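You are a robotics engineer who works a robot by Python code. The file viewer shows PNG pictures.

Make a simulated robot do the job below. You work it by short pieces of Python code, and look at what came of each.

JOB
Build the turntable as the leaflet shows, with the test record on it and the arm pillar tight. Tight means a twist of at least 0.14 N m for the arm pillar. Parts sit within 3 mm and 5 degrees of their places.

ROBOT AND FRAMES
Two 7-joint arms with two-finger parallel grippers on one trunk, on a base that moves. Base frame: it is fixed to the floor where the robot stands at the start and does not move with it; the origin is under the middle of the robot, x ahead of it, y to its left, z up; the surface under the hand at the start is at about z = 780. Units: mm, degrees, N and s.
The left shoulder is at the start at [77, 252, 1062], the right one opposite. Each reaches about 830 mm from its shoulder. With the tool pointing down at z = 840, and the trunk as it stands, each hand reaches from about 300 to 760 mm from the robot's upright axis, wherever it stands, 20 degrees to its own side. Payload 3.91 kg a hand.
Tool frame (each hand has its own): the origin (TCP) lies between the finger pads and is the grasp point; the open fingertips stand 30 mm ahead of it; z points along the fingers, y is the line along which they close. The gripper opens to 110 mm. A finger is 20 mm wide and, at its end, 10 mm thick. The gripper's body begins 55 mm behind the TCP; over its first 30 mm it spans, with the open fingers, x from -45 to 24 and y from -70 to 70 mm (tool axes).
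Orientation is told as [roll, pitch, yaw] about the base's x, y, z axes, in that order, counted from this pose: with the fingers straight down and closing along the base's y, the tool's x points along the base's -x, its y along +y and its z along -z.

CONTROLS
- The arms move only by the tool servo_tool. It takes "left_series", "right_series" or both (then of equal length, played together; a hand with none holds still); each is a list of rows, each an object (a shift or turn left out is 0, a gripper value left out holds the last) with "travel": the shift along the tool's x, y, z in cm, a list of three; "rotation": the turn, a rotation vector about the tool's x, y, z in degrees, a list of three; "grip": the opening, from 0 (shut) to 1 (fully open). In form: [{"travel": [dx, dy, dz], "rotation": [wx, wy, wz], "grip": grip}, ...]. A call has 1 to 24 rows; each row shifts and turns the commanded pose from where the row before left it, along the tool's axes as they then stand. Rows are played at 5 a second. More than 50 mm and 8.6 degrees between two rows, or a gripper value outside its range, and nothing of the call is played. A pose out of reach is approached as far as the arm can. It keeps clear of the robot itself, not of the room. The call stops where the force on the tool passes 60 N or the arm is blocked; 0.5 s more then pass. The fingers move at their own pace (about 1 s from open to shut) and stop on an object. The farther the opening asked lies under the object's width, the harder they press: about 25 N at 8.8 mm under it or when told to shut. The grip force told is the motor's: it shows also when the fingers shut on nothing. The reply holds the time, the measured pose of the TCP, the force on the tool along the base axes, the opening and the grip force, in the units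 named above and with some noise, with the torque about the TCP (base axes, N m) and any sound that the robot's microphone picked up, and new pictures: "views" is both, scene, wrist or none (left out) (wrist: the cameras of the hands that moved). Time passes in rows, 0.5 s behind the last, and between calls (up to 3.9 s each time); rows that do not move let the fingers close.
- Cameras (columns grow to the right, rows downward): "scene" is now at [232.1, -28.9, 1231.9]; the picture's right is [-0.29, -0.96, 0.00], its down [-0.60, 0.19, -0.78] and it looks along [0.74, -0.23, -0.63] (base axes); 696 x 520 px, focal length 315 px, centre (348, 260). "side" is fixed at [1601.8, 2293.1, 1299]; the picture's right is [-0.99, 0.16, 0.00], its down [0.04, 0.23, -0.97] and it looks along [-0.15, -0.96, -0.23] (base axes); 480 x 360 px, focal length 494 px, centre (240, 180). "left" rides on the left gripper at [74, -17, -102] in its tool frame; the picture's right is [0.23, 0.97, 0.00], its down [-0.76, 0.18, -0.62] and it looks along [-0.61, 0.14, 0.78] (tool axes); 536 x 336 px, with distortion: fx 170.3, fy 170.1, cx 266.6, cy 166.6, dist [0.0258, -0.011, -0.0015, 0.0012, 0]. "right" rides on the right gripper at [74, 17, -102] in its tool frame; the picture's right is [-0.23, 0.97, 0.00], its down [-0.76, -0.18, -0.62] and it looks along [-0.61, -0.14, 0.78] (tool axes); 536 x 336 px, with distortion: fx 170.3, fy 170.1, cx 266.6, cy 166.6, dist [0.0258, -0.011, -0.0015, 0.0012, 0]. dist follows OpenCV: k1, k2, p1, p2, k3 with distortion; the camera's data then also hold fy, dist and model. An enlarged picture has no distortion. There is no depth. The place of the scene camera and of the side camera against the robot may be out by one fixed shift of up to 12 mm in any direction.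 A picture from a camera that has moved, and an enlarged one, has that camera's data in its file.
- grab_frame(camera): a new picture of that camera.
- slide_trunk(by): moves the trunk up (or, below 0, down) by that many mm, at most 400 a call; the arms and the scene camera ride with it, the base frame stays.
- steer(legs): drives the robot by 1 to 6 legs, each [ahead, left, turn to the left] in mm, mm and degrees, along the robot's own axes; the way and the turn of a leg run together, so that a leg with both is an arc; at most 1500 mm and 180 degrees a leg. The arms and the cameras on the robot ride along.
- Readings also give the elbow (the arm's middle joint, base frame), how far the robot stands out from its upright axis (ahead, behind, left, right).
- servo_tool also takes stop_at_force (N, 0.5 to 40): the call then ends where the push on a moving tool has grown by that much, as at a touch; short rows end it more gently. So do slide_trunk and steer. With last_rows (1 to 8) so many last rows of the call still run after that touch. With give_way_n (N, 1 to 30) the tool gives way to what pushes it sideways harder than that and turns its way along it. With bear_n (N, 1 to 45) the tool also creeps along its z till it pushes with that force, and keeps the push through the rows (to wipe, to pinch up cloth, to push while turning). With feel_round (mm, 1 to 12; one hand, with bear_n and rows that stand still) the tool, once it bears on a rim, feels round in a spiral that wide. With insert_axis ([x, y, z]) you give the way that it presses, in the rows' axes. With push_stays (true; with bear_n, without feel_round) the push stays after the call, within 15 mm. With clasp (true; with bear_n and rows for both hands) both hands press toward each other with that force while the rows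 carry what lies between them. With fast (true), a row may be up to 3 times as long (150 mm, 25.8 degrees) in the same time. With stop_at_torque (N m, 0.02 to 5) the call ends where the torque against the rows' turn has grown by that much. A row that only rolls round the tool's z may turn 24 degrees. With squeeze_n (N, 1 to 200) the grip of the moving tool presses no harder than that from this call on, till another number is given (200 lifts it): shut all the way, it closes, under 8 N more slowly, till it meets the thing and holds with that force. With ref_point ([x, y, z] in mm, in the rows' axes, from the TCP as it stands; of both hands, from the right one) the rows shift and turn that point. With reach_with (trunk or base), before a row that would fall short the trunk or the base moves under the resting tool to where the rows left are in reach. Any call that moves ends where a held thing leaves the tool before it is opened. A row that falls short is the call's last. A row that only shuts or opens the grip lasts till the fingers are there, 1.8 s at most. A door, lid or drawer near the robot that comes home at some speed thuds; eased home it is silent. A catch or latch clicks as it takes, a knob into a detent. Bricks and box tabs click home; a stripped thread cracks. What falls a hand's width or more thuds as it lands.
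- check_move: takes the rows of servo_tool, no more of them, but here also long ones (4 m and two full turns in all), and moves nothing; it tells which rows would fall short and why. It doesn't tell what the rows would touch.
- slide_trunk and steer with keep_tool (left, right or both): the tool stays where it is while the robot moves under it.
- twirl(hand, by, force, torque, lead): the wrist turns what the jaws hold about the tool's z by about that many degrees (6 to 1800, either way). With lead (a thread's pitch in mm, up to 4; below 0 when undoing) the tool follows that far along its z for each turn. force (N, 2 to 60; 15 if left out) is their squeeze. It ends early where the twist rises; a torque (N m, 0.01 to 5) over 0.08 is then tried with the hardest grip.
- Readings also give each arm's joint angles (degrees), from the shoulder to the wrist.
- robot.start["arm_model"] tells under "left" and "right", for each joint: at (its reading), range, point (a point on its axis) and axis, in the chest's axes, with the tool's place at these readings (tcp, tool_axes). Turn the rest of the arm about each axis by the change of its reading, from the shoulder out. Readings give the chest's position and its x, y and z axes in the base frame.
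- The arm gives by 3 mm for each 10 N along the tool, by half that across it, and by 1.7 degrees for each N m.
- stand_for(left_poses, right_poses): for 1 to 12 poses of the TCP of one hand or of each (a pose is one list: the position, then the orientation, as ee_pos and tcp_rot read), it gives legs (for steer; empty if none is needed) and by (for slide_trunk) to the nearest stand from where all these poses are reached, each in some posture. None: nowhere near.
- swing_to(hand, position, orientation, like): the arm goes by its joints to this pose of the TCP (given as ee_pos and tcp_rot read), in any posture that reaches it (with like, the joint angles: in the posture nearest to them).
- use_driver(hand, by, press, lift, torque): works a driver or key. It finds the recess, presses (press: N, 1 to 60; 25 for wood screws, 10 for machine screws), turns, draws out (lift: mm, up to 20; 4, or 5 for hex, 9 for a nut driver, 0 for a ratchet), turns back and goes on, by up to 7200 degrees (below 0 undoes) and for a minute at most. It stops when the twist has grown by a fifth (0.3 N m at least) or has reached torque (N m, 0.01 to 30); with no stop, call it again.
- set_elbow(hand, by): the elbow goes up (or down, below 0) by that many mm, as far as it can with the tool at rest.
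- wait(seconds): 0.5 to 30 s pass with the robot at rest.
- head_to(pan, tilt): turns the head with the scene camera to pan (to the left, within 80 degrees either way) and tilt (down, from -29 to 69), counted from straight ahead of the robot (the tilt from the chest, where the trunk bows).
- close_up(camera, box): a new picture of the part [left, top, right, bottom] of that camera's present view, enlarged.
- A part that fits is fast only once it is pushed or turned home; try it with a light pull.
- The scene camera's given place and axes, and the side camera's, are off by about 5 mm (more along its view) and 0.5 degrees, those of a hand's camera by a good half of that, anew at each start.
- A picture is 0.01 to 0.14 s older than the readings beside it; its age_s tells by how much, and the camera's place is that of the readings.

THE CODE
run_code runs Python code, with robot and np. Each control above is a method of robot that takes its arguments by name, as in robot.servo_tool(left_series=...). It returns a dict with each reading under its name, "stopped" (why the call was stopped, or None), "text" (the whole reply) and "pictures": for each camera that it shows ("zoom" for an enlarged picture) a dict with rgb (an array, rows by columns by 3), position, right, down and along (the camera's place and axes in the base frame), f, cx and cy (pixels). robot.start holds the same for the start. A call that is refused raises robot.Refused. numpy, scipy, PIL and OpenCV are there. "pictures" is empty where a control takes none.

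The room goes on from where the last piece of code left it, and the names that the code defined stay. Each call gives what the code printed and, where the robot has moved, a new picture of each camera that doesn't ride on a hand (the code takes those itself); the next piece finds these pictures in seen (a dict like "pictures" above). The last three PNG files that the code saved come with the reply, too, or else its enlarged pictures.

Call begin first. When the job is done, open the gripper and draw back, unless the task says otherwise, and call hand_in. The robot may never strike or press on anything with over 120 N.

Request:
begin()

```text
The code runs in /workdir/runs/start0.
clock: 0.0
left_ee_pos: [527.3, 283.3, 1068.1]
left_tcp_rot: [0.1, 0.0, 0.1]
left_ft_force: [-0.3, -0.1, -0.2]
left_ft_torque: [0.01, -0.02, 0.01]
left_opening: 109.9
left_gripper_force: 0.1
left_joint angles: [134.4, 45.9, -73.2, 91.0, 99.9, -115.2, 48.7]
left_elbow: [324.0, 469.4, 1125.3]
right_ee_pos: [393.4, -178.5, 1122.0]
right_tcp_rot: [0.0, 0.0, 0.0]
right_ft_force: [-0.3, -1.3, -0.4]
right_ft_torque: [-0.02, -0.02, -0.02]
right_opening: 110.1
right_gripper_force: 0.2
right_joint angles: [142.4, 39.8, -67.5, 111.6, -59.9, 115.2, -98.1]
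right_elbow: [332.3, -446.1, 1167.1]
trunk travel left (down, up): [-325.0, 189.0]
robot x, y, heading: [-0.1, -2.9, -0.1]
stands out: [579.0, 311.0, 546.0, 517.0]
chest position: [58.8, -0.6, 1072.7]
chest axes: [[0.8457, 0.0, -0.5337], [0.0, 1.0, 0.0], [0.5337, 0.0, 0.8457]]
head pan, tilt: [-17.2, 38.9]
at 0 s; pictures: scene, side
```

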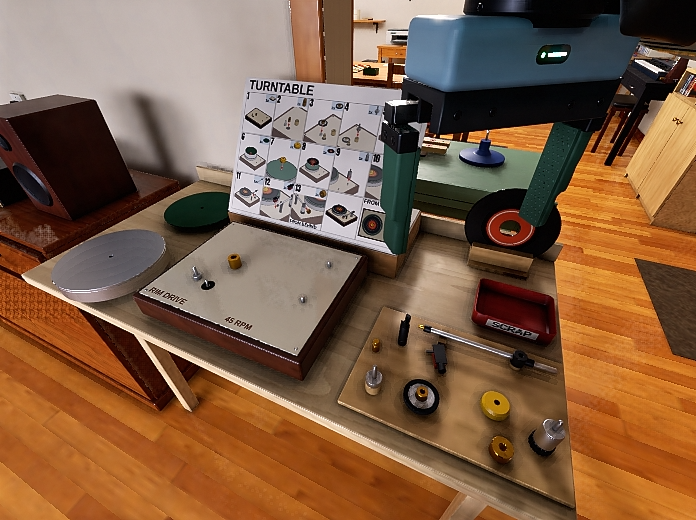

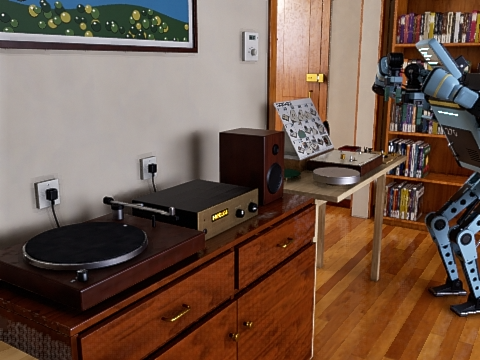

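```python
import numpy as np, cv2
from PIL import Image
print(robot.start.keys())
print(robot.start['arm_model'])
r=robot.close_up(camera='scene', box=[225,70,425,260])
p=r['pictures']['zoom']; print({k:v for k,v in p.items() if k!='rgb'}, p['rgb'].shape)
print(r['text'])
```

```text
dict_keys(['stopped', 'text', 'clock', 'left_ee_pos', 'left_tcp_rot', 'left_ft_force', 'left_ft_torque', 'left_opening', 'left_gripper_force', 'left_joint angles', 'left_elbow', 'right_ee_pos', 'right_tcp_rot', 'right_ft_force', 'right_ft_torque', 'right_opening', 'right_gripper_force', 'right_joint angles', 'right_elbow', 'trunk travel left (down, up)', 'robot x, y, heading', 'stands out', 'chest position', 'chest axes', 'head pan, tilt', 'pictures', 'arm_model'])
{'left': {'at': [134.44, 45.86, -73.17, 90.97, 99.86, -115.17, 48.68], 'range': [[-66.0, 170.0], [-23.0, 147.0], [-147.0, 147.0], [2.0, 144.0], [-164.0, 164.0], [-115.0, 115.0], [-172.0, 172.0]], 'point': [[20.0, 182.0, 0.0], [20.0, 252.0, 0.0], [69.6, 323.7, 48.7], [194.1, 470.8, 182.9], [236.6, 425.3, 264.6], [295.0, 283.6, 406.6], [324.3, 283.5, 360.0]], 'axis': [[0.0, -1.0, 0.0], [-0.7001, 0.0, 0.714], [-0.4972, -0.7177, -0.4876], [0.8185, -0.2016, -0.5379], [-0.2793, 0.6786, -0.6794], [-0.6347, -0.6614, -0.3996], [-0.5333, 0.0006, 0.8459]], 'slides': [False, False, False, False, False, False, False], 'tcp': [396.3, 283.5, 245.8], 'tool_axes': [[-0.8459, -0.0015, -0.5333], [-0.001, 1.0, -0.0013], [0.5333, -0.0006, -0.8459]]}, 'right': {'at': [142.45, 39.78, -67.53, 111.64, -59.88, 115.16, -98.06], 'range': [[-66.0, 170.0], [-23.0, 147.0], [-147.0, 147.0], [2.0, 144.0], [-164.0, 164.0], [-115.0, 115.0], [-172.0, 172.0]], 'point': [[20.0, -182.0, 0.0], [20.0, -252.0, 0.0], [66.8, -315.9, 60.8], [177.6, -443.6, 223.8], [179.6, -365.5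, 290.6], [154.7, -178.4, 379.9], [184.0, -178.3, 333.4]], 'axis': [[0.0, -1.0, 0.0], [0.7928, 0.0, -0.6095], [0.4684, -0.6398, 0.6093], [-0.8816, -0.2937, 0.3694], [-0.1193, 0.8961, 0.4276], [-0.8374, 0.1406, -0.5283], [0.5336, 0.0001, -0.8458]], 'slides': [False, False, False, False, False, False, False], 'tcp': [256.0, -178.3, 219.2], 'tool_axes': [[-0.8458, 0.0003, -0.5336], [0.0002, 1.0, 0.0003], [0.5336, 0.0001, -0.8458]]}}
{'position': array([ 232.1,  -28.9, 1231.9]), 'right': array([-0.2949, -0.9555,  0.    ]), 'down': array([-0.6006,  0.1854, -0.7777]), 'along': array([ 0.7432, -0.2293, -0.6286]), 'f': 861.0, 'cx': 410.9, 'cy': 520.0, 'age_s': 0.014} (520, 696, 3)
2.74 times; it has an f, cx and cy of its own
at 0 s; pictures: 002_zoom.png
```

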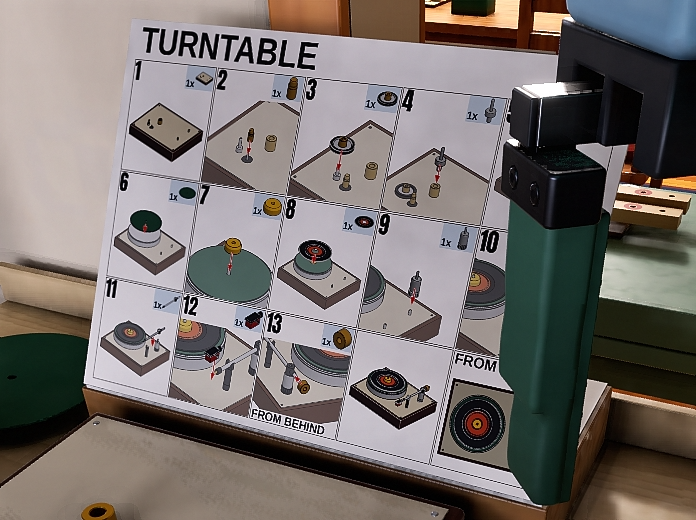

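```python
from scipy.spatial.transform import Rotation as Rot
R0=np.diag([-1.,1,-1])
def RPY(r): return Rot.from_euler('xyz',r,degrees=True).as_matrix()@R0
def toRPY(R): return Rot.from_matrix(R@R0).as_euler('xyz',degrees=True)
S={'last':robot.start}
def upd(r):
    if 'left_ee_pos' in r: S['last']=r
    return r
def pose(h):
    r=S['last']; return np.array(r[h+'_ee_pos'],float), RPY(r[h+'_tcp_rot'])
def st(h=None):
    r=S['last']
    for k in ([h] if h else ['left','right']):
        print(k,'pos',r[k+'_ee_pos'],'rot',r[k+'_tcp_rot'],'F',r[k+'_ft_force'],'T',r[k+'_ft_torque'],'open',r[k+'_opening'],'gf',r[k+'_gripper_force'],'q',r[k+'_joint angles'])
    if r.get('stopped'): print('STOPPED:',r['stopped'])
def rows_to(p0,Ra,p1,Rb,step=40,astep=7.5,grip=None,nmin=1):
    rv=Rot.from_matrix(Ra.T@Rb).as_rotvec()
    n=max(nmin,int(np.ceil(np.linalg.norm(p1-p0)/step)),int(np.ceil(np.degrees(np.linalg.norm(rv))/astep)))
    rows=[];R=Ra.copy()
    for i in range(n):
        d=R.T@((p1-p0)/n)/10
        row={'travel':d.tolist(),'rotation':np.degrees(rv/n).tolist()}
        if grip is not None: row['grip']=grip
        rows.append(row); R=R@Rot.from_rotvec(rv/n).as_matrix()
    return rows
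def servo(h,rows,**kw):
    r=None
    for i in range(0,len(rows),24):
        r=upd(robot.servo_tool(**{h+'_series':rows[i:i+24]},**kw))
        if r['stopped']: print('STOP',r['stopped']); break
    return r
def move(h,p=None,rpy=None,step=40,astep=7.5,grip=None,R=None,**kw):
    p0,Ra=pose(h)
    p1=p0 if p is None else np.array(p,float)
    Rb=R if R is not None else (Ra if rpy is None else RPY(rpy))
    return servo(h,rows_to(p0,Ra,p1,Rb,step,astep,grip),**kw)
def check(h,p,rpy):
    p0,Ra=pose(h)
    r=robot.check_move(**{h+'_series':rows_to(p0,Ra,np.array(p,float),RPY(rpy),step=100,astep=20)})
    print(r['text']); return r
def save(pic,name,scale=1):
    im=pic['rgb'] if isinstance(pic,dict) else pic
    im=Image.fromarray(np.asarray(im).astype(np.uint8))
    if scale!=1: im=im.resize((int(im.width*scale),int(im.height*scale)),Image.LANCZOS)
    im.save(name+'.png')
def zoom(cam,box):
    return robot.close_up(camera=cam,box=[int(b) for b in box])['pictures']['zoom']
def grab(cam):
    return robot.grab_frame(camera=cam)['pictures'][cam]
r=move('right',[400,-400,1122],[0,0,0]); print(r['text'])
r=upd(robot.head_to(pan=-8,tilt=36)); print(r['text'])
```

```text
clock: 1.7
left_ee_pos: [527.4, 283.6, 1067.9]
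left_tcp_rot: [0.1, 0.0, 0.1]
left_ft_force: [-0.5, 0.2, 0.0]
left_ft_torque: [0.01, -0.01, -0.01]
left_opening: 109.9
left_gripper_force: 0.0
left_joint angles: [134.4, 45.9, -73.2, 91.0, 99.8, -115.1, 48.7]
left_elbow: [324.0, 469.4, 1125.3]
right_ee_pos: [401.8, -388.7, 1121.0]
right_tcp_rot: [0.1, 0.0, 0.0]
right_ft_force: [-0.1, 0.5, 0.0]
right_ft_torque: [-0.04, 0.02, 0.0]
right_opening: 110.1
right_gripper_force: 0.1
right_joint angles: [169.0, 68.8, -101.6, 106.7, -63.3, 115.4, -137.7]
right_elbow: [181.4, -549.7, 1165.0]
right hand out of reach, approached as far as the arm can: row 6 (row 6: joint 1, 6 at its end (1 is at the shoulder); short by 13.0 mm and 0.0 degrees)
right joints allow a turn about the tool's z of: [310.0, -30.0]
trunk travel left (down, up): [-325.0, 189.0]
robot x, y, heading: [-0.1, -2.9, -0.1]
stands out: [579.0, 311.0, 547.0, 622.0]
chest position: [59.7, 0.4, 1073.4]
chest axes: [[0.846, -0.0001, -0.5332], [-0.0001, 1.0, -0.0002], [0.5332, 0.0002, 0.846]]
head pan, tilt: [-17.1, 38.9]
clock: 2.8
left_ee_pos: [527.3, 283.2, 1068.1]
left_tcp_rot: [0.1, 0.0, 0.1]
left_ft_force: [0.6, 0.1, 0.2]
left_ft_torque: [0.0, -0.01, -0.01]
left_opening: 109.9
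left_gripper_force: 0.1
left_joint angles: [134.4, 45.9, -73.2, 91.0, 99.8, -115.1, 48.7]
left_elbow: [324.0, 469.4, 1125.3]
right_ee_pos: [401.7, -388.4, 1120.9]
right_tcp_rot: [0.0, 0.0, 0.0]
right_ft_force: [0.2, 0.5, 0.9]
right_ft_torque: [-0.03, 0.03, 0.02]
right_opening: 110.1
right_gripper_force: 0.1
right_joint angles: [169.0, 68.7, -101.5, 106.8, -63.3, 115.4, -137.5]
right_elbow: [183.2, -552.6, 1164.5]
trunk travel left (down, up): [-325.0, 189.0]
robot x, y, heading: [-0.1, -2.9, -0.1]
stands out: [579.0, 311.0, 546.0, 622.0]
chest position: [59.5, 0.2, 1073.4]
chest axes: [[0.846, 0.0, -0.5331], [0.0, 1.0, 0.0], [0.5331, 0.0, 0.846]]
head pan, tilt: [-8.0, 36.0]
at 3 s; pictures: scene, side
```

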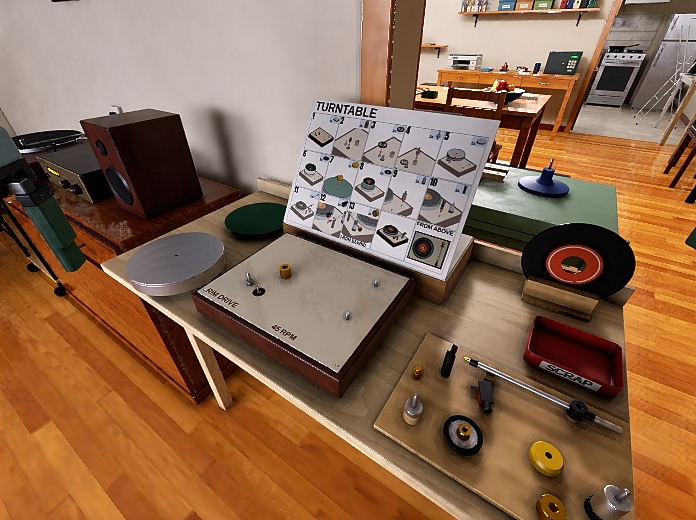

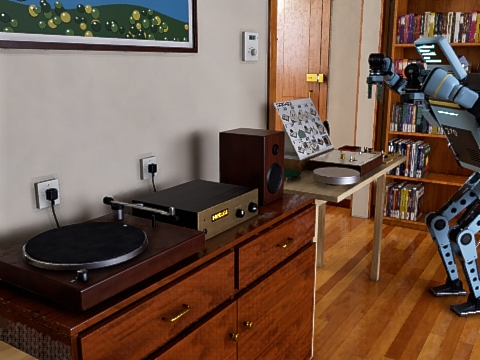

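```python
z=zoom('scene',[280,95,505,285]); save(z,'l0',1.5)
z=zoom('scene',[295,108,411,195]); save(z,'l1',1.5)
z=zoom('scene',[385,115,501,202]); save(z,'l2',1.5)
```

```text
at 3 s; pictures: l0.png, l1.png, l2.png
```

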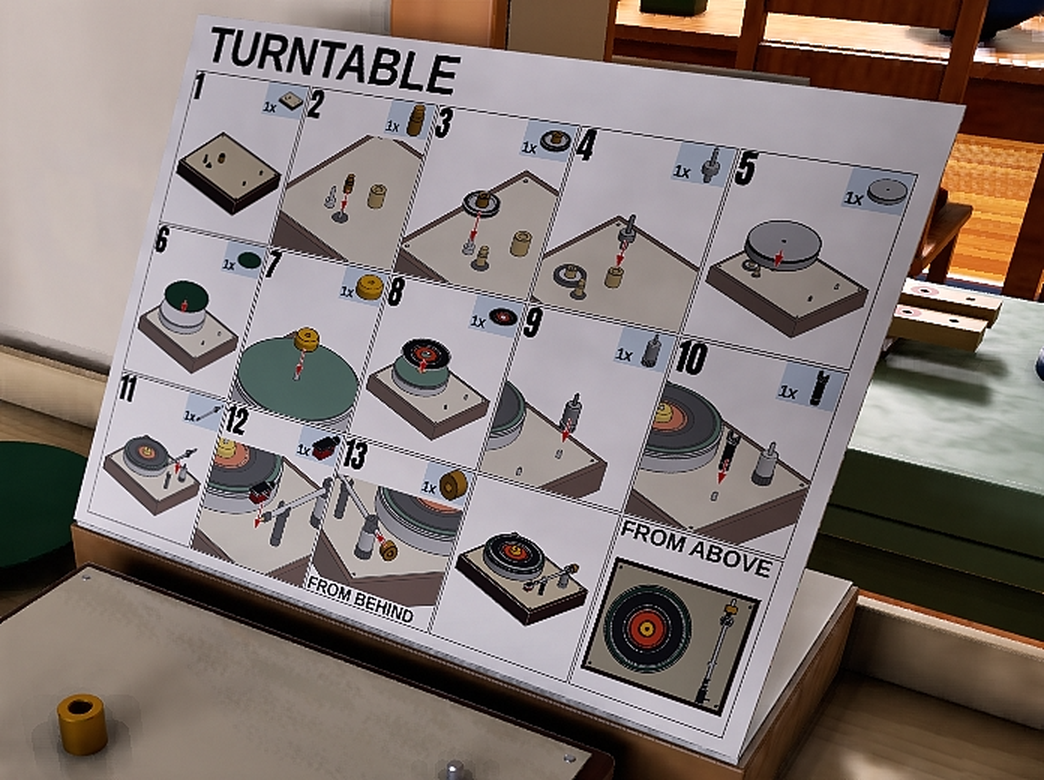

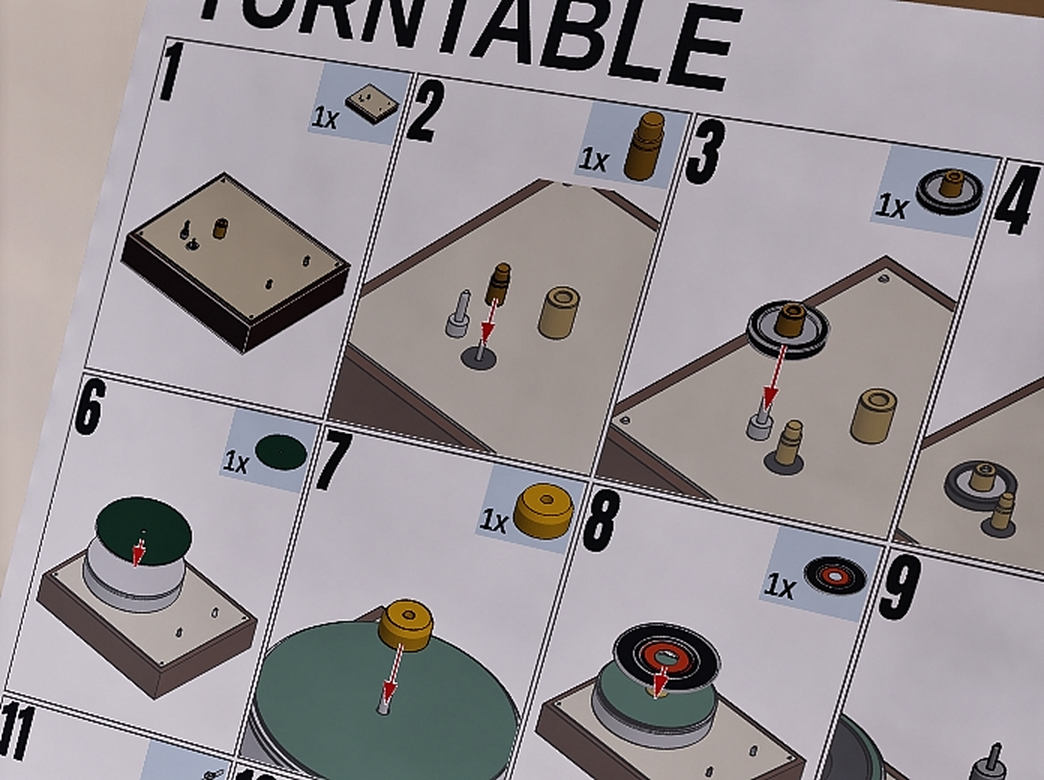

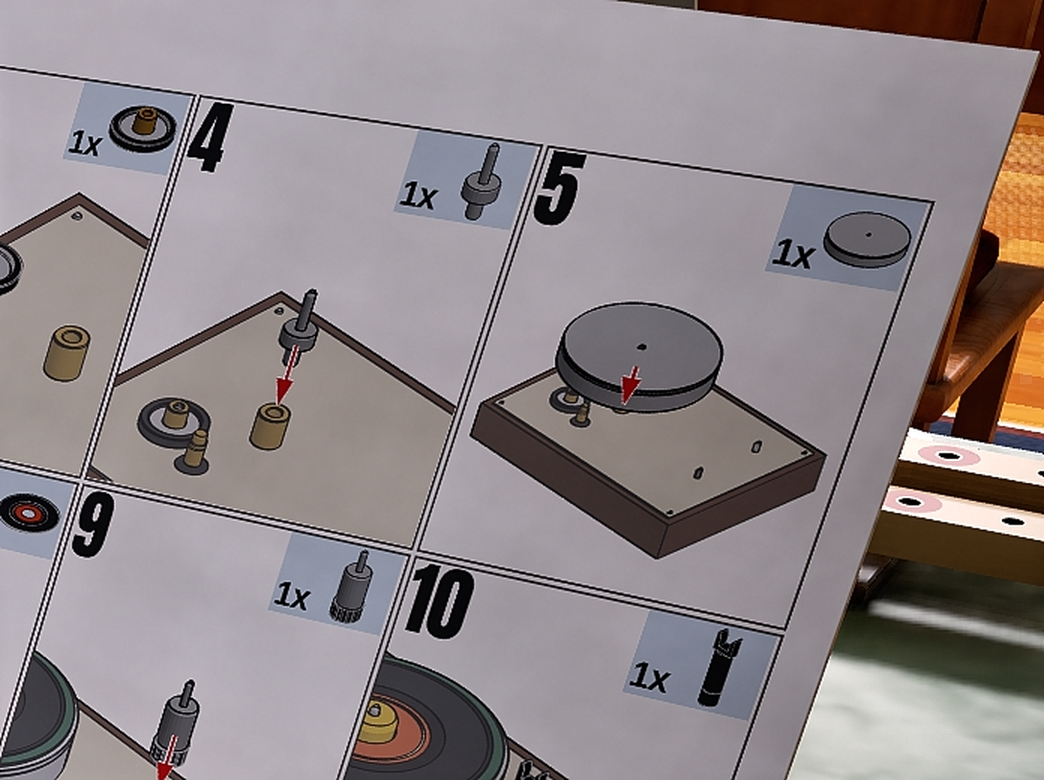

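```python
z=zoom('scene',[280,170,396,257]); save(z,'l0',1.8)
z=zoom('scene',[365,160,481,247]); save(z,'l1',1.8)
z=zoom('scene',[355,195,471,282]); save(z,'l2',1.8)
```

```text
at 3 s; pictures: l0.png, l1.png, l2.png
```

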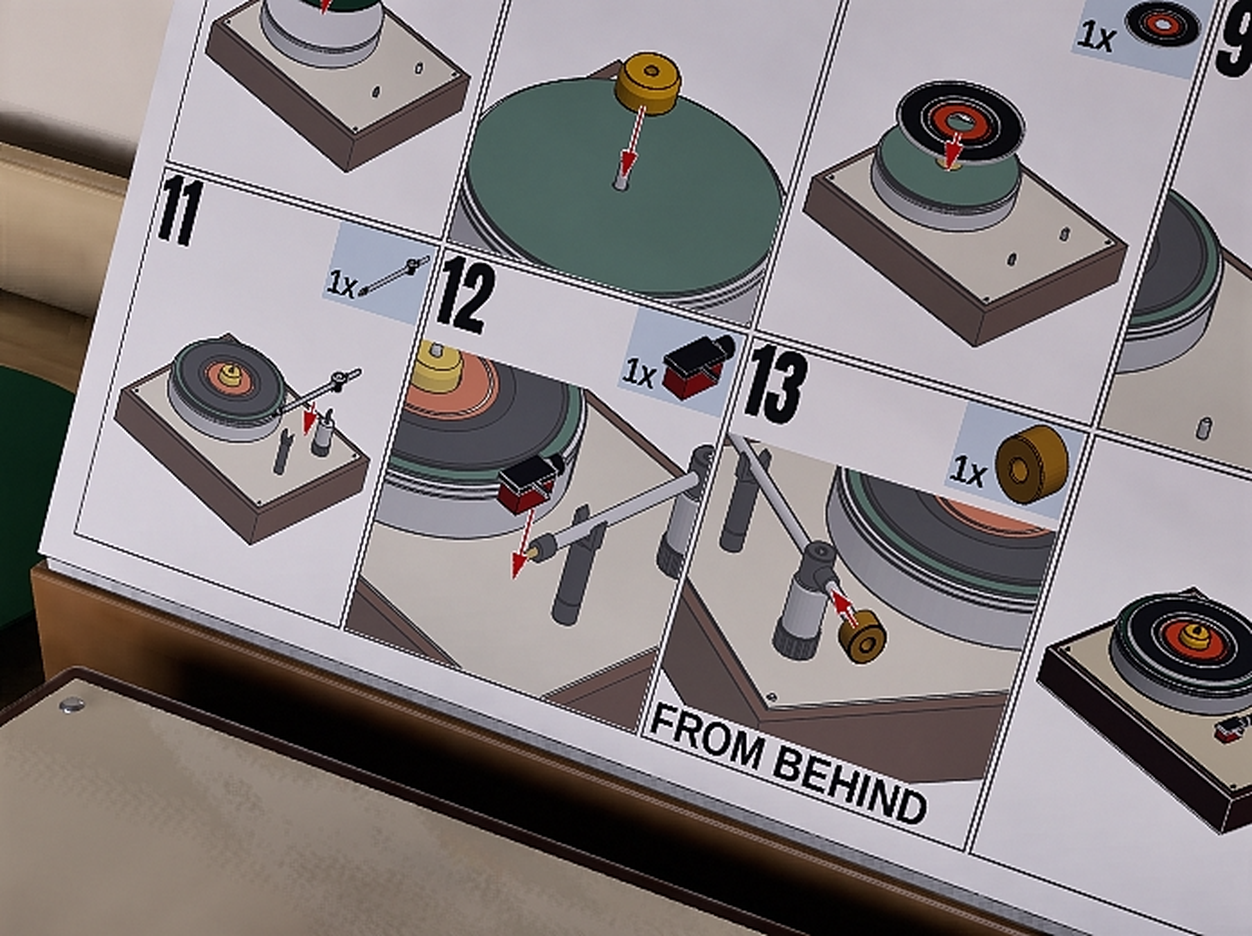

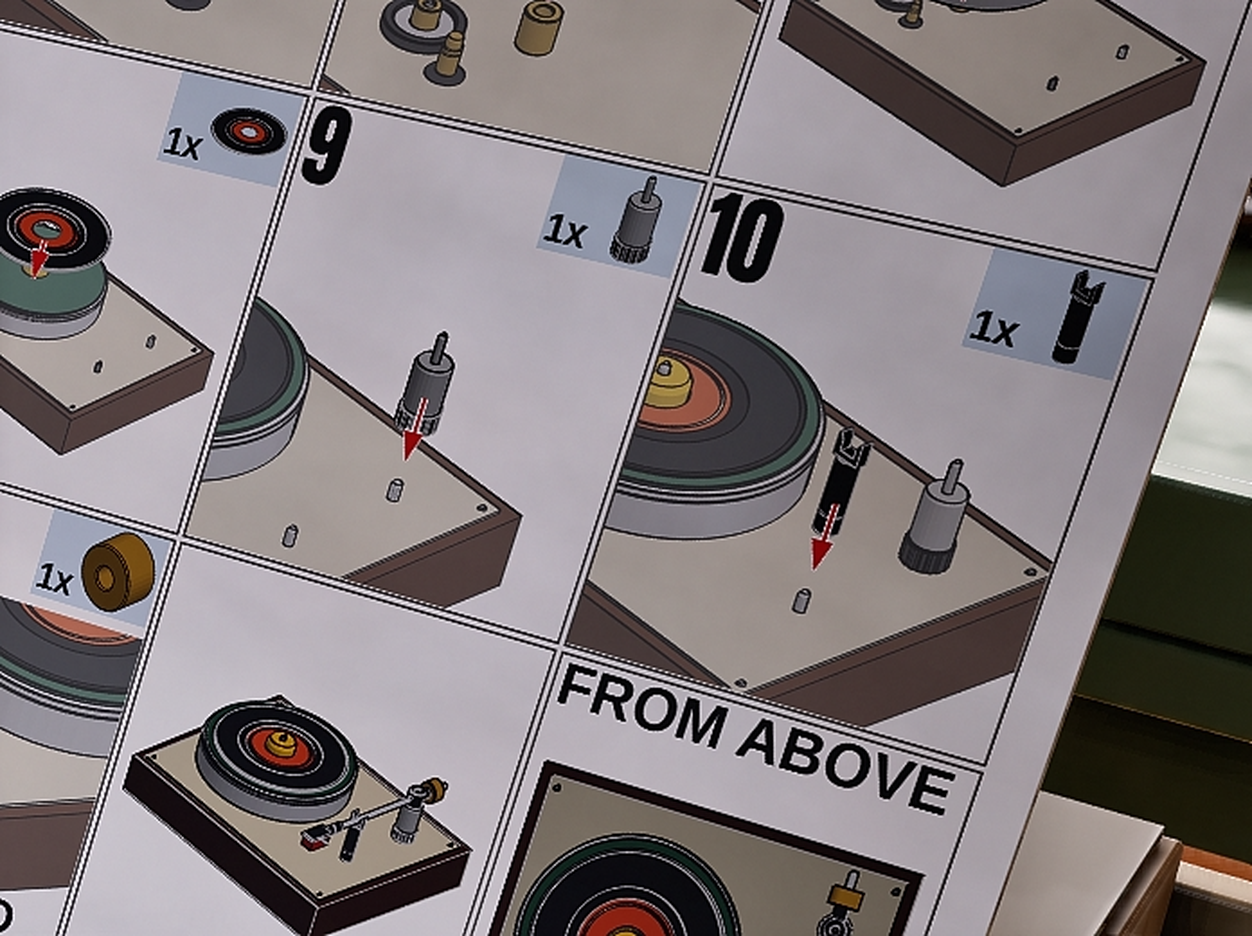

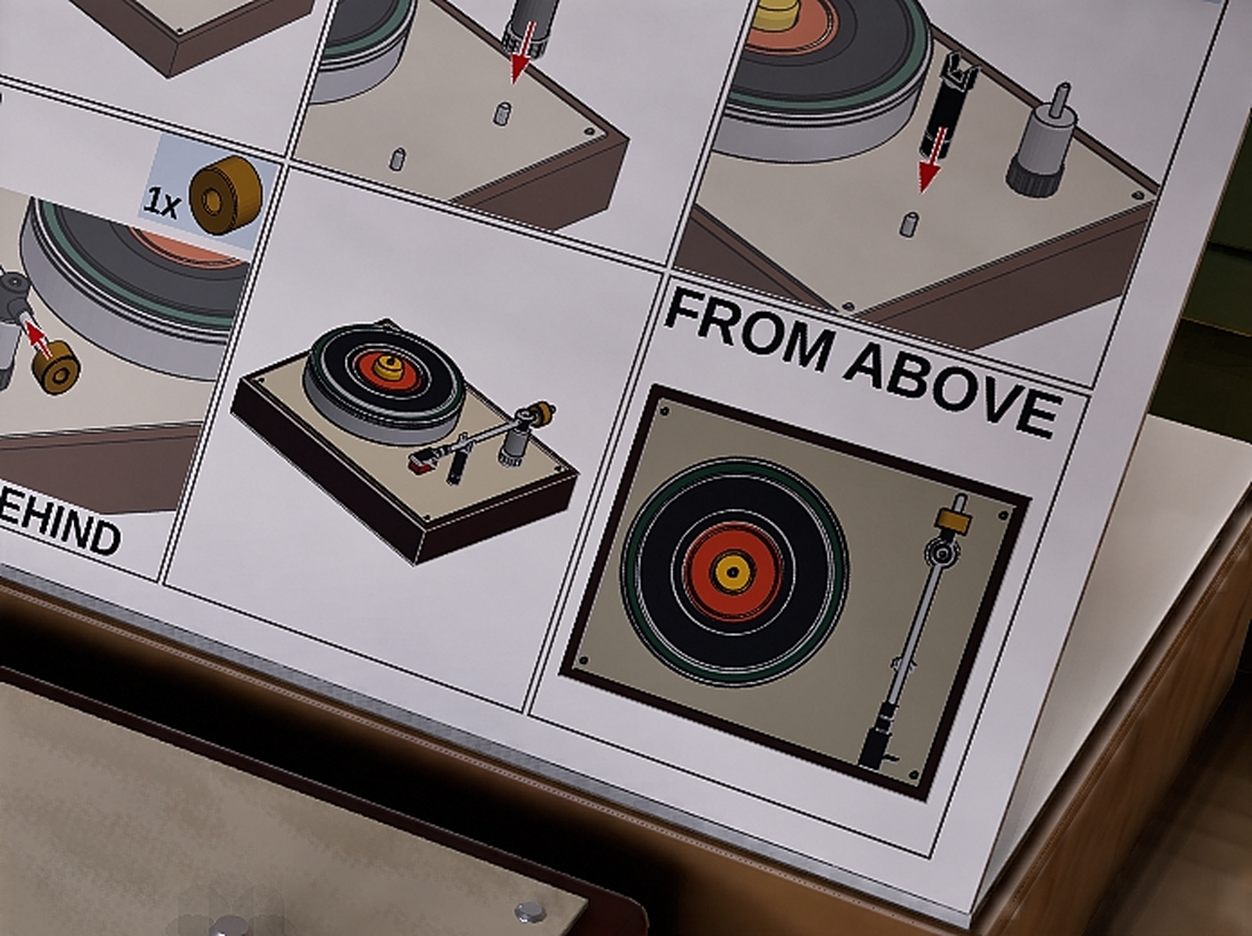

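```python
r=upd(robot.head_to(pan=-45,tilt=48)); sc1=r['pictures']['scene']
print({k:v for k,v in sc1.items() if k!='rgb'})
```

```text
{'position': array([ 201.6,  -63. , 1217.7]), 'right': array([-0.7064, -0.7078,  0.    ]), 'down': array([-0.5263,  0.5252, -0.6687]), 'along': array([ 0.4734, -0.4724, -0.7435]), 'f': 314.6, 'cx': 348.0, 'cy': 260.0, 'age_s': 0.018}
at 4 s; pictures: scene, side
```

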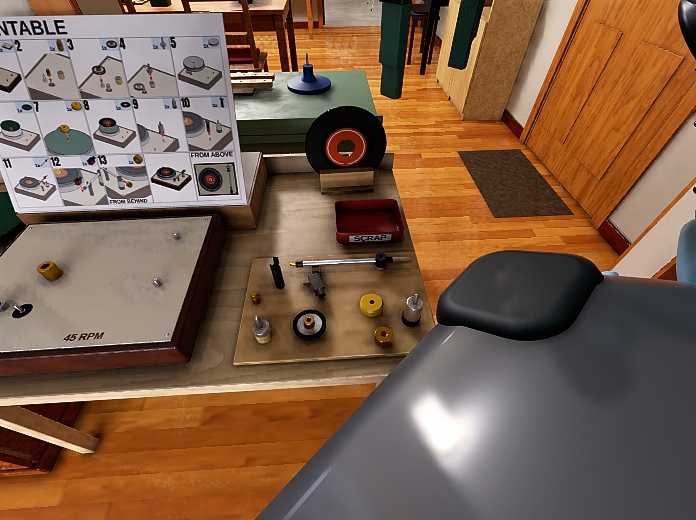

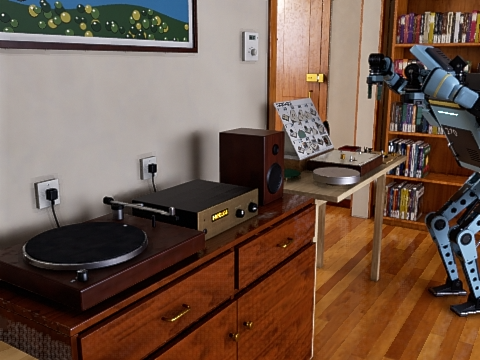

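```python
zA=zoom('scene',[230,245,346,355]); save(zA,'l0',1.8)
zB=zoom('scene',[325,245,441,355]); save(zB,'l1',1.8)
zC=zoom('scene',[280,95,420,250]); save(zC,'l2',1.5)
def ray(pic,u,v):
    d=np.array(pic['along'])+np.array(pic['right'])*(u-pic['cx'])/pic['f']+np.array(pic['down'])*(v-pic['cy'])/pic.get('fy',pic['f'])
    return np.array(pic['position'],float),d/np.linalg.norm(d)
def hit(pic,u,v,z):
    o,d=ray(pic,u,v); return o+d*(z-o[2])/d[2]
def proj(pic,P):
    d=np.array(P,float)-pic['position']; z=d@pic['along']
    return np.array([pic['cx']+pic['f']*(d@pic['right'])/z, pic['cy']+pic.get('fy',pic['f'])*(d@pic['down'])/z])
for n,uv in dict(tableFR=(385,376),tableFL=(0,400),tableBR=(392,170),trayFL=(234,364),trayBL=(249,258),rec=(345,185)).items():
    print(n,hit(sc1,*uv,780).round())
s0=robot.start['pictures']['scene']
for n,uv in dict(tableFL=(22,274),tableFR=(575,520),tableF=(300,405),tableBR=(555,262),platter=(110,275),mat=(200,213)).items():
    print(n,hit(s0,*uv,780).round())
```

```text
tableFR [ 288. -223.  780.]
tableFL [631. 166. 780.]
tableBR [ 618. -635.  780.]
trayFL [454. -82. 780.]
trayBL [ 615. -213.  780.]
rec [ 655. -506.  780.]
tableFL [929. 495. 780.]
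tableFR [ 244. -301.  780.]
tableF [466. -28. 780.]
tableBR [ 621. -640.  780.]
platter [869. 312. 780.]
mat [1089.  141.  780.]
at 4 s; pictures: l0.png, l1.png, l2.png
```

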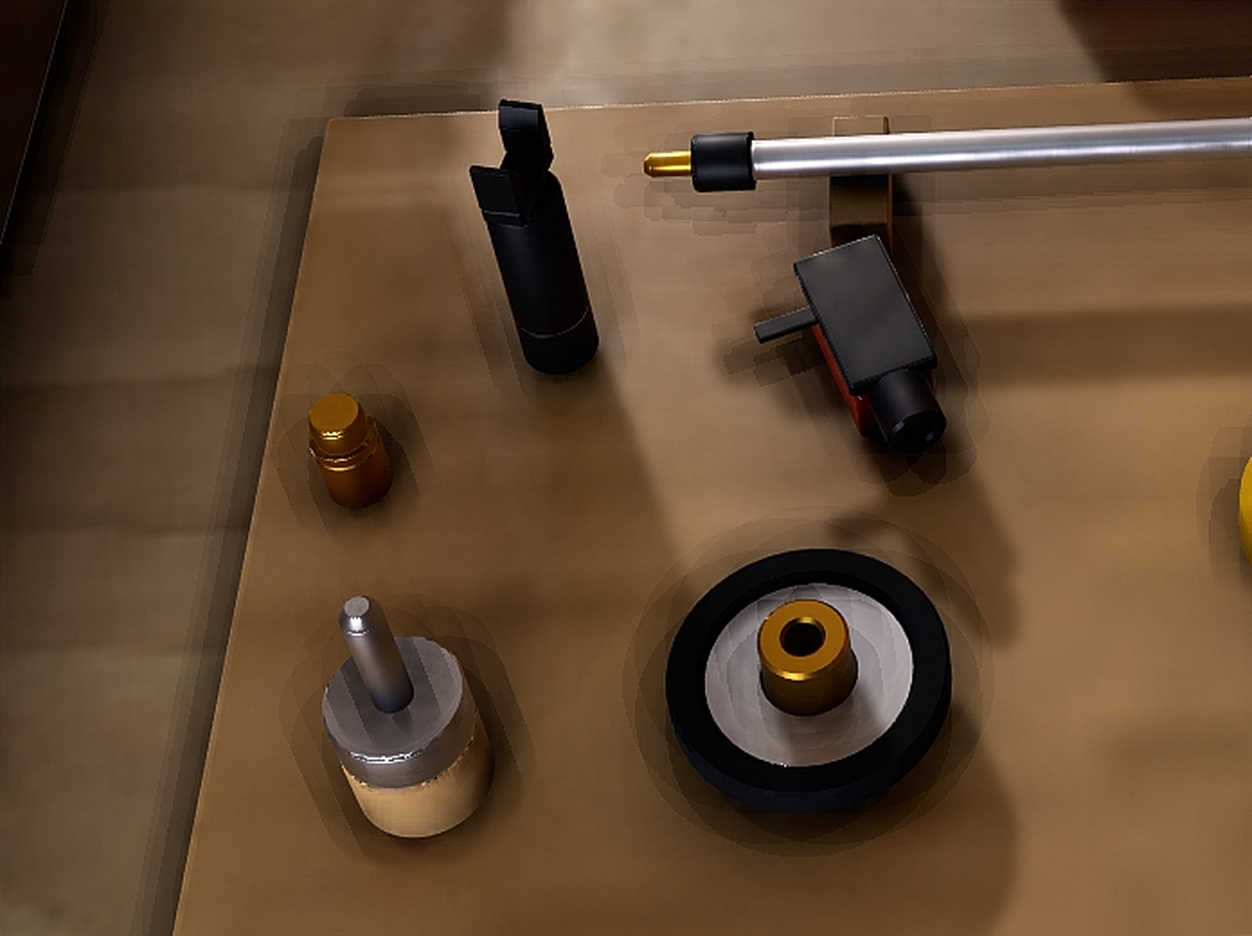

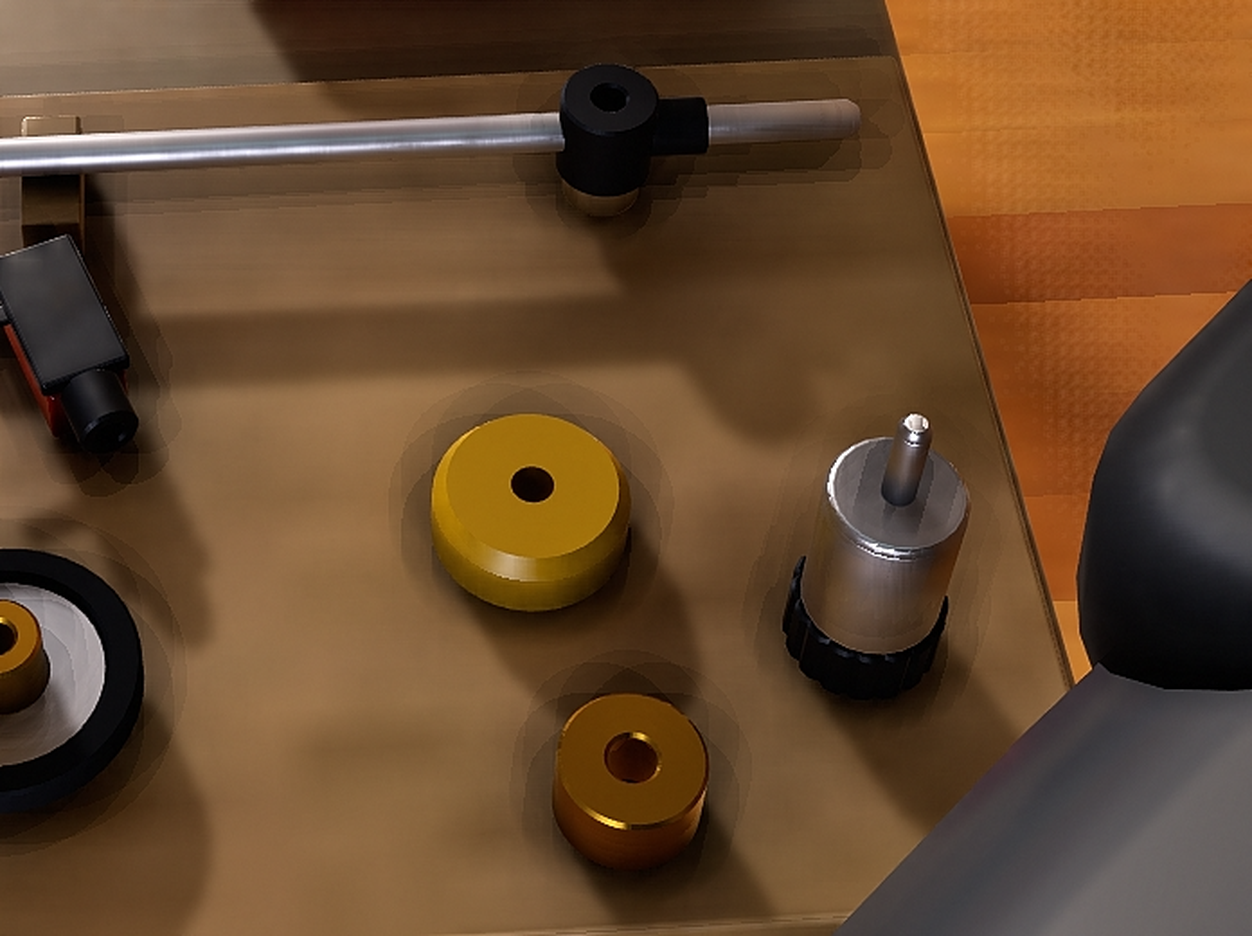

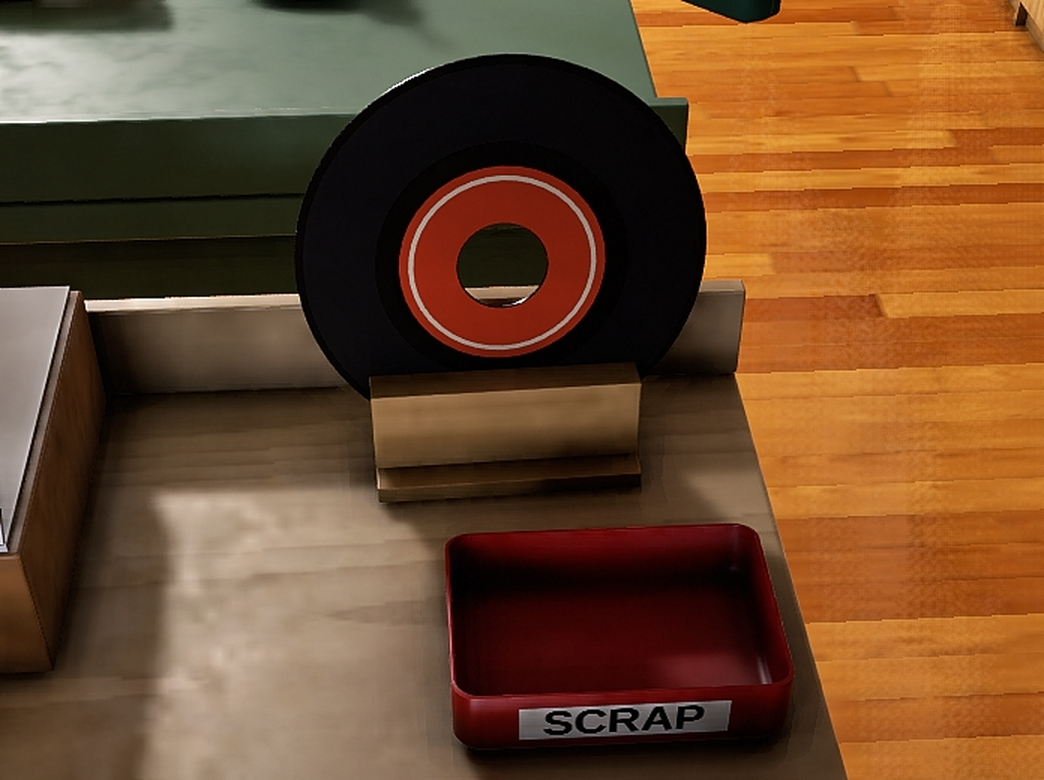

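```python
r=upd(robot.head_to(pan=10,tilt=40)); sc2=r['pictures']['scene']
for n,P in dict(platter=[869,312,790],mat=[1089,141,785],pl=[690,80,840]).items():
    c=proj(sc2,P); print(n,c)
    z=zoom('scene',[c[0]-75,c[1]-56,c[0]+75,c[1]+56]); save(z,'z_'+n,1.5)
```

```text
platter [276.84720475 221.49515832]
mat [356.34875912 188.73571949]
pl [356.53293321 261.50483193]
at 6 s; pictures: scene, side, z_platter.png, z_mat.png, z_pl.png
```

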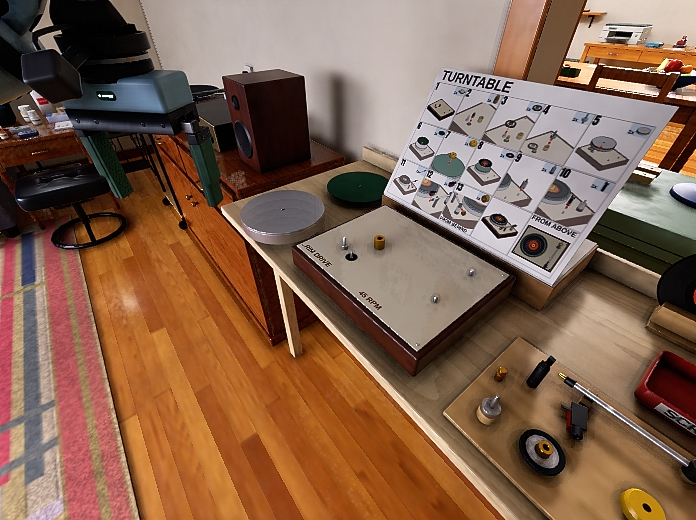

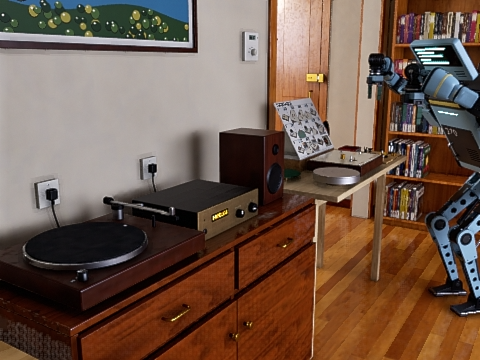

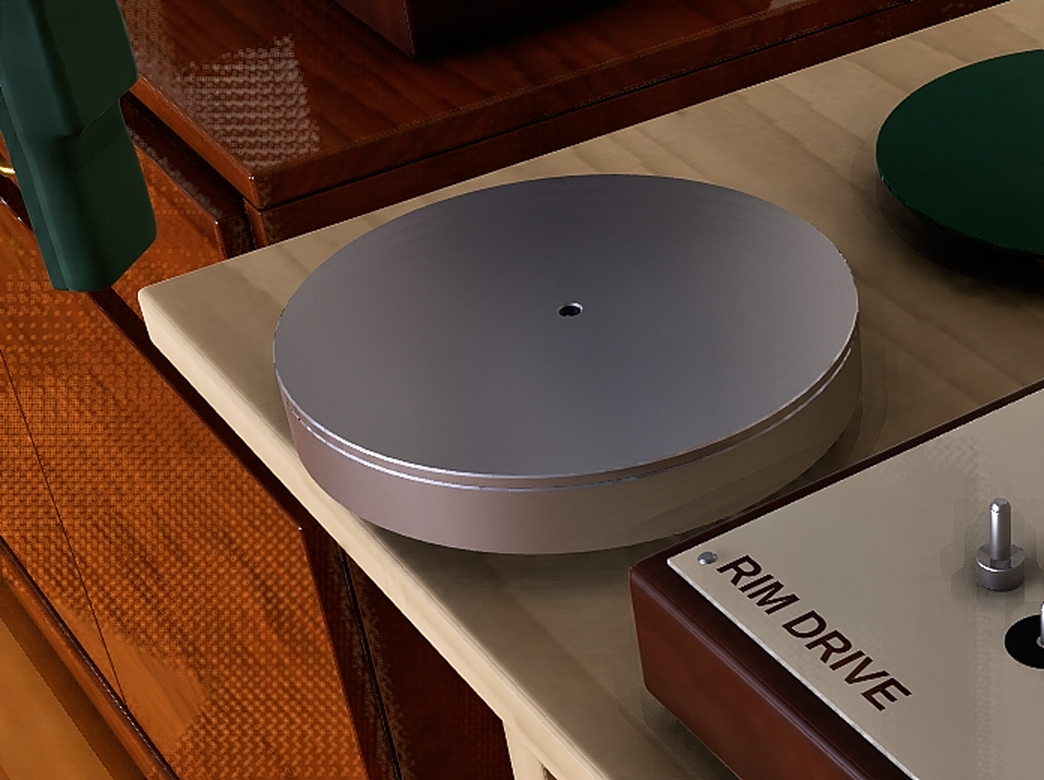

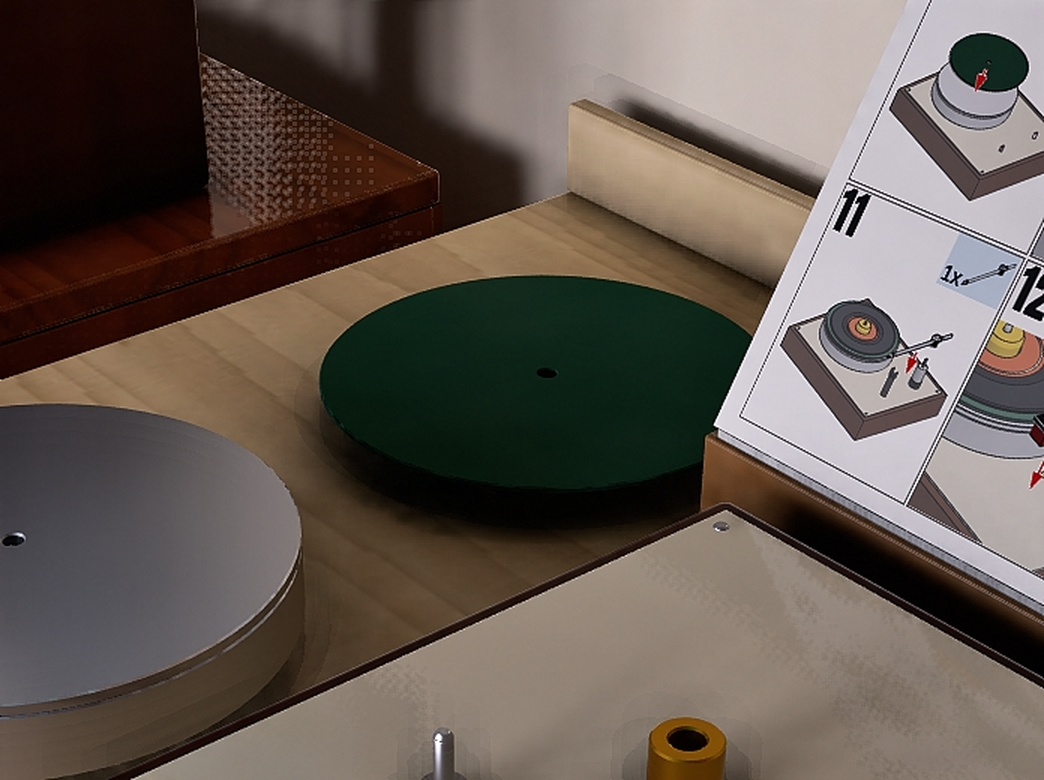

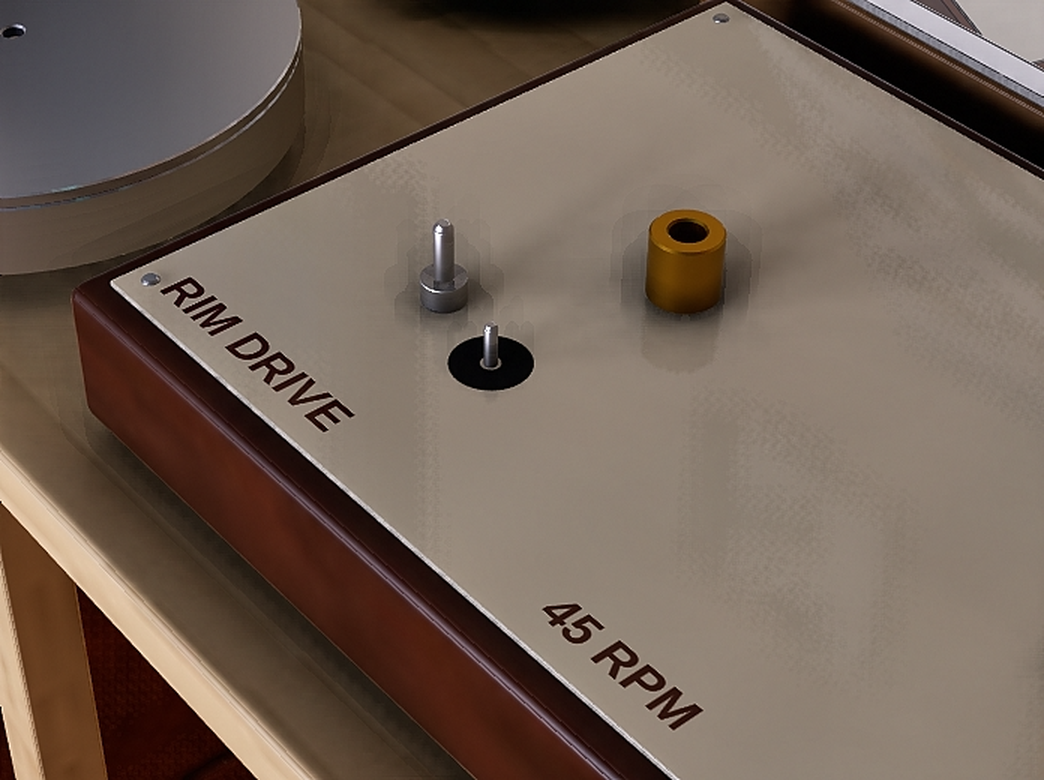

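```python
z=zoom('side',[280,135,380,210]); save(z,'l0',1.5)
z=zoom('side',[330,130,480,330]); save(z,'l1',1.5)
```

```text
at 6 s; pictures: l0.png, l1.png
```

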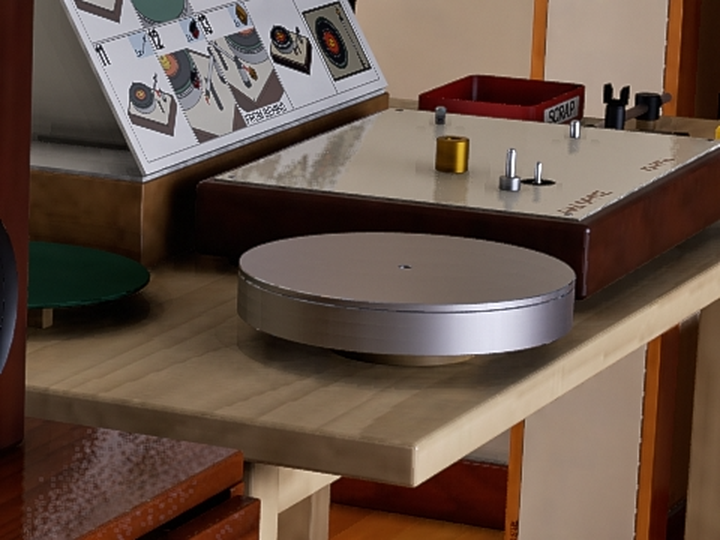

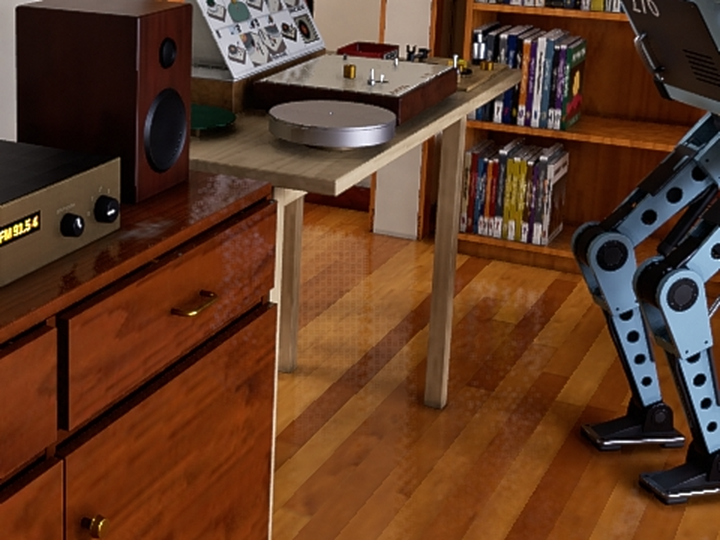

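```python
r=upd(robot.steer(legs=[[0,0,-41],[0,330,0]])); print(r['text'])
r=upd(robot.head_to(pan=0,tilt=48)); sc3=r['pictures']['scene']
```

```text
clock: 11.4
left_ee_pos: [799.2, 103.1, 1068.6]
left_tcp_rot: [0.0, 0.0, -41.8]
left_ft_force: [-0.9, 0.3, 0.8]
left_ft_torque: [0.02, 0.0, 0.0]
left_opening: 109.9
left_gripper_force: 0.0
left_joint angles: [134.3, 45.9, -73.2, 91.0, 99.8, -115.1, 48.7]
left_elbow: [771.2, 381.5, 1125.3]
right_ee_pos: [257.4, -311.7, 1120.4]
right_tcp_rot: [0.0, 0.1, -41.9]
right_ft_force: [0.4, -1.0, -1.0]
right_ft_torque: [0.03, 0.03, 0.02]
right_opening: 110.1
right_gripper_force: 0.0
right_joint angles: [168.9, 68.8, -101.5, 106.8, -63.3, 115.4, -137.6]
right_elbow: [-12.4, -288.9, 1163.1]
trunk travel left (down, up): [-326.0, 189.0]
robot x, y, heading: [222.0, 246.6, -42.0]
stands out: [579.0, 311.0, 546.0, 622.0]
chest position: [263.5, 204.3, 1073.8]
chest axes: [[0.6296, -0.5652, -0.5331], [0.6682, 0.744, 0.0004], [0.3964, -0.3565, 0.846]]
head pan, tilt: [9.9, 40.1]
at 12 s; pictures: scene, side
```

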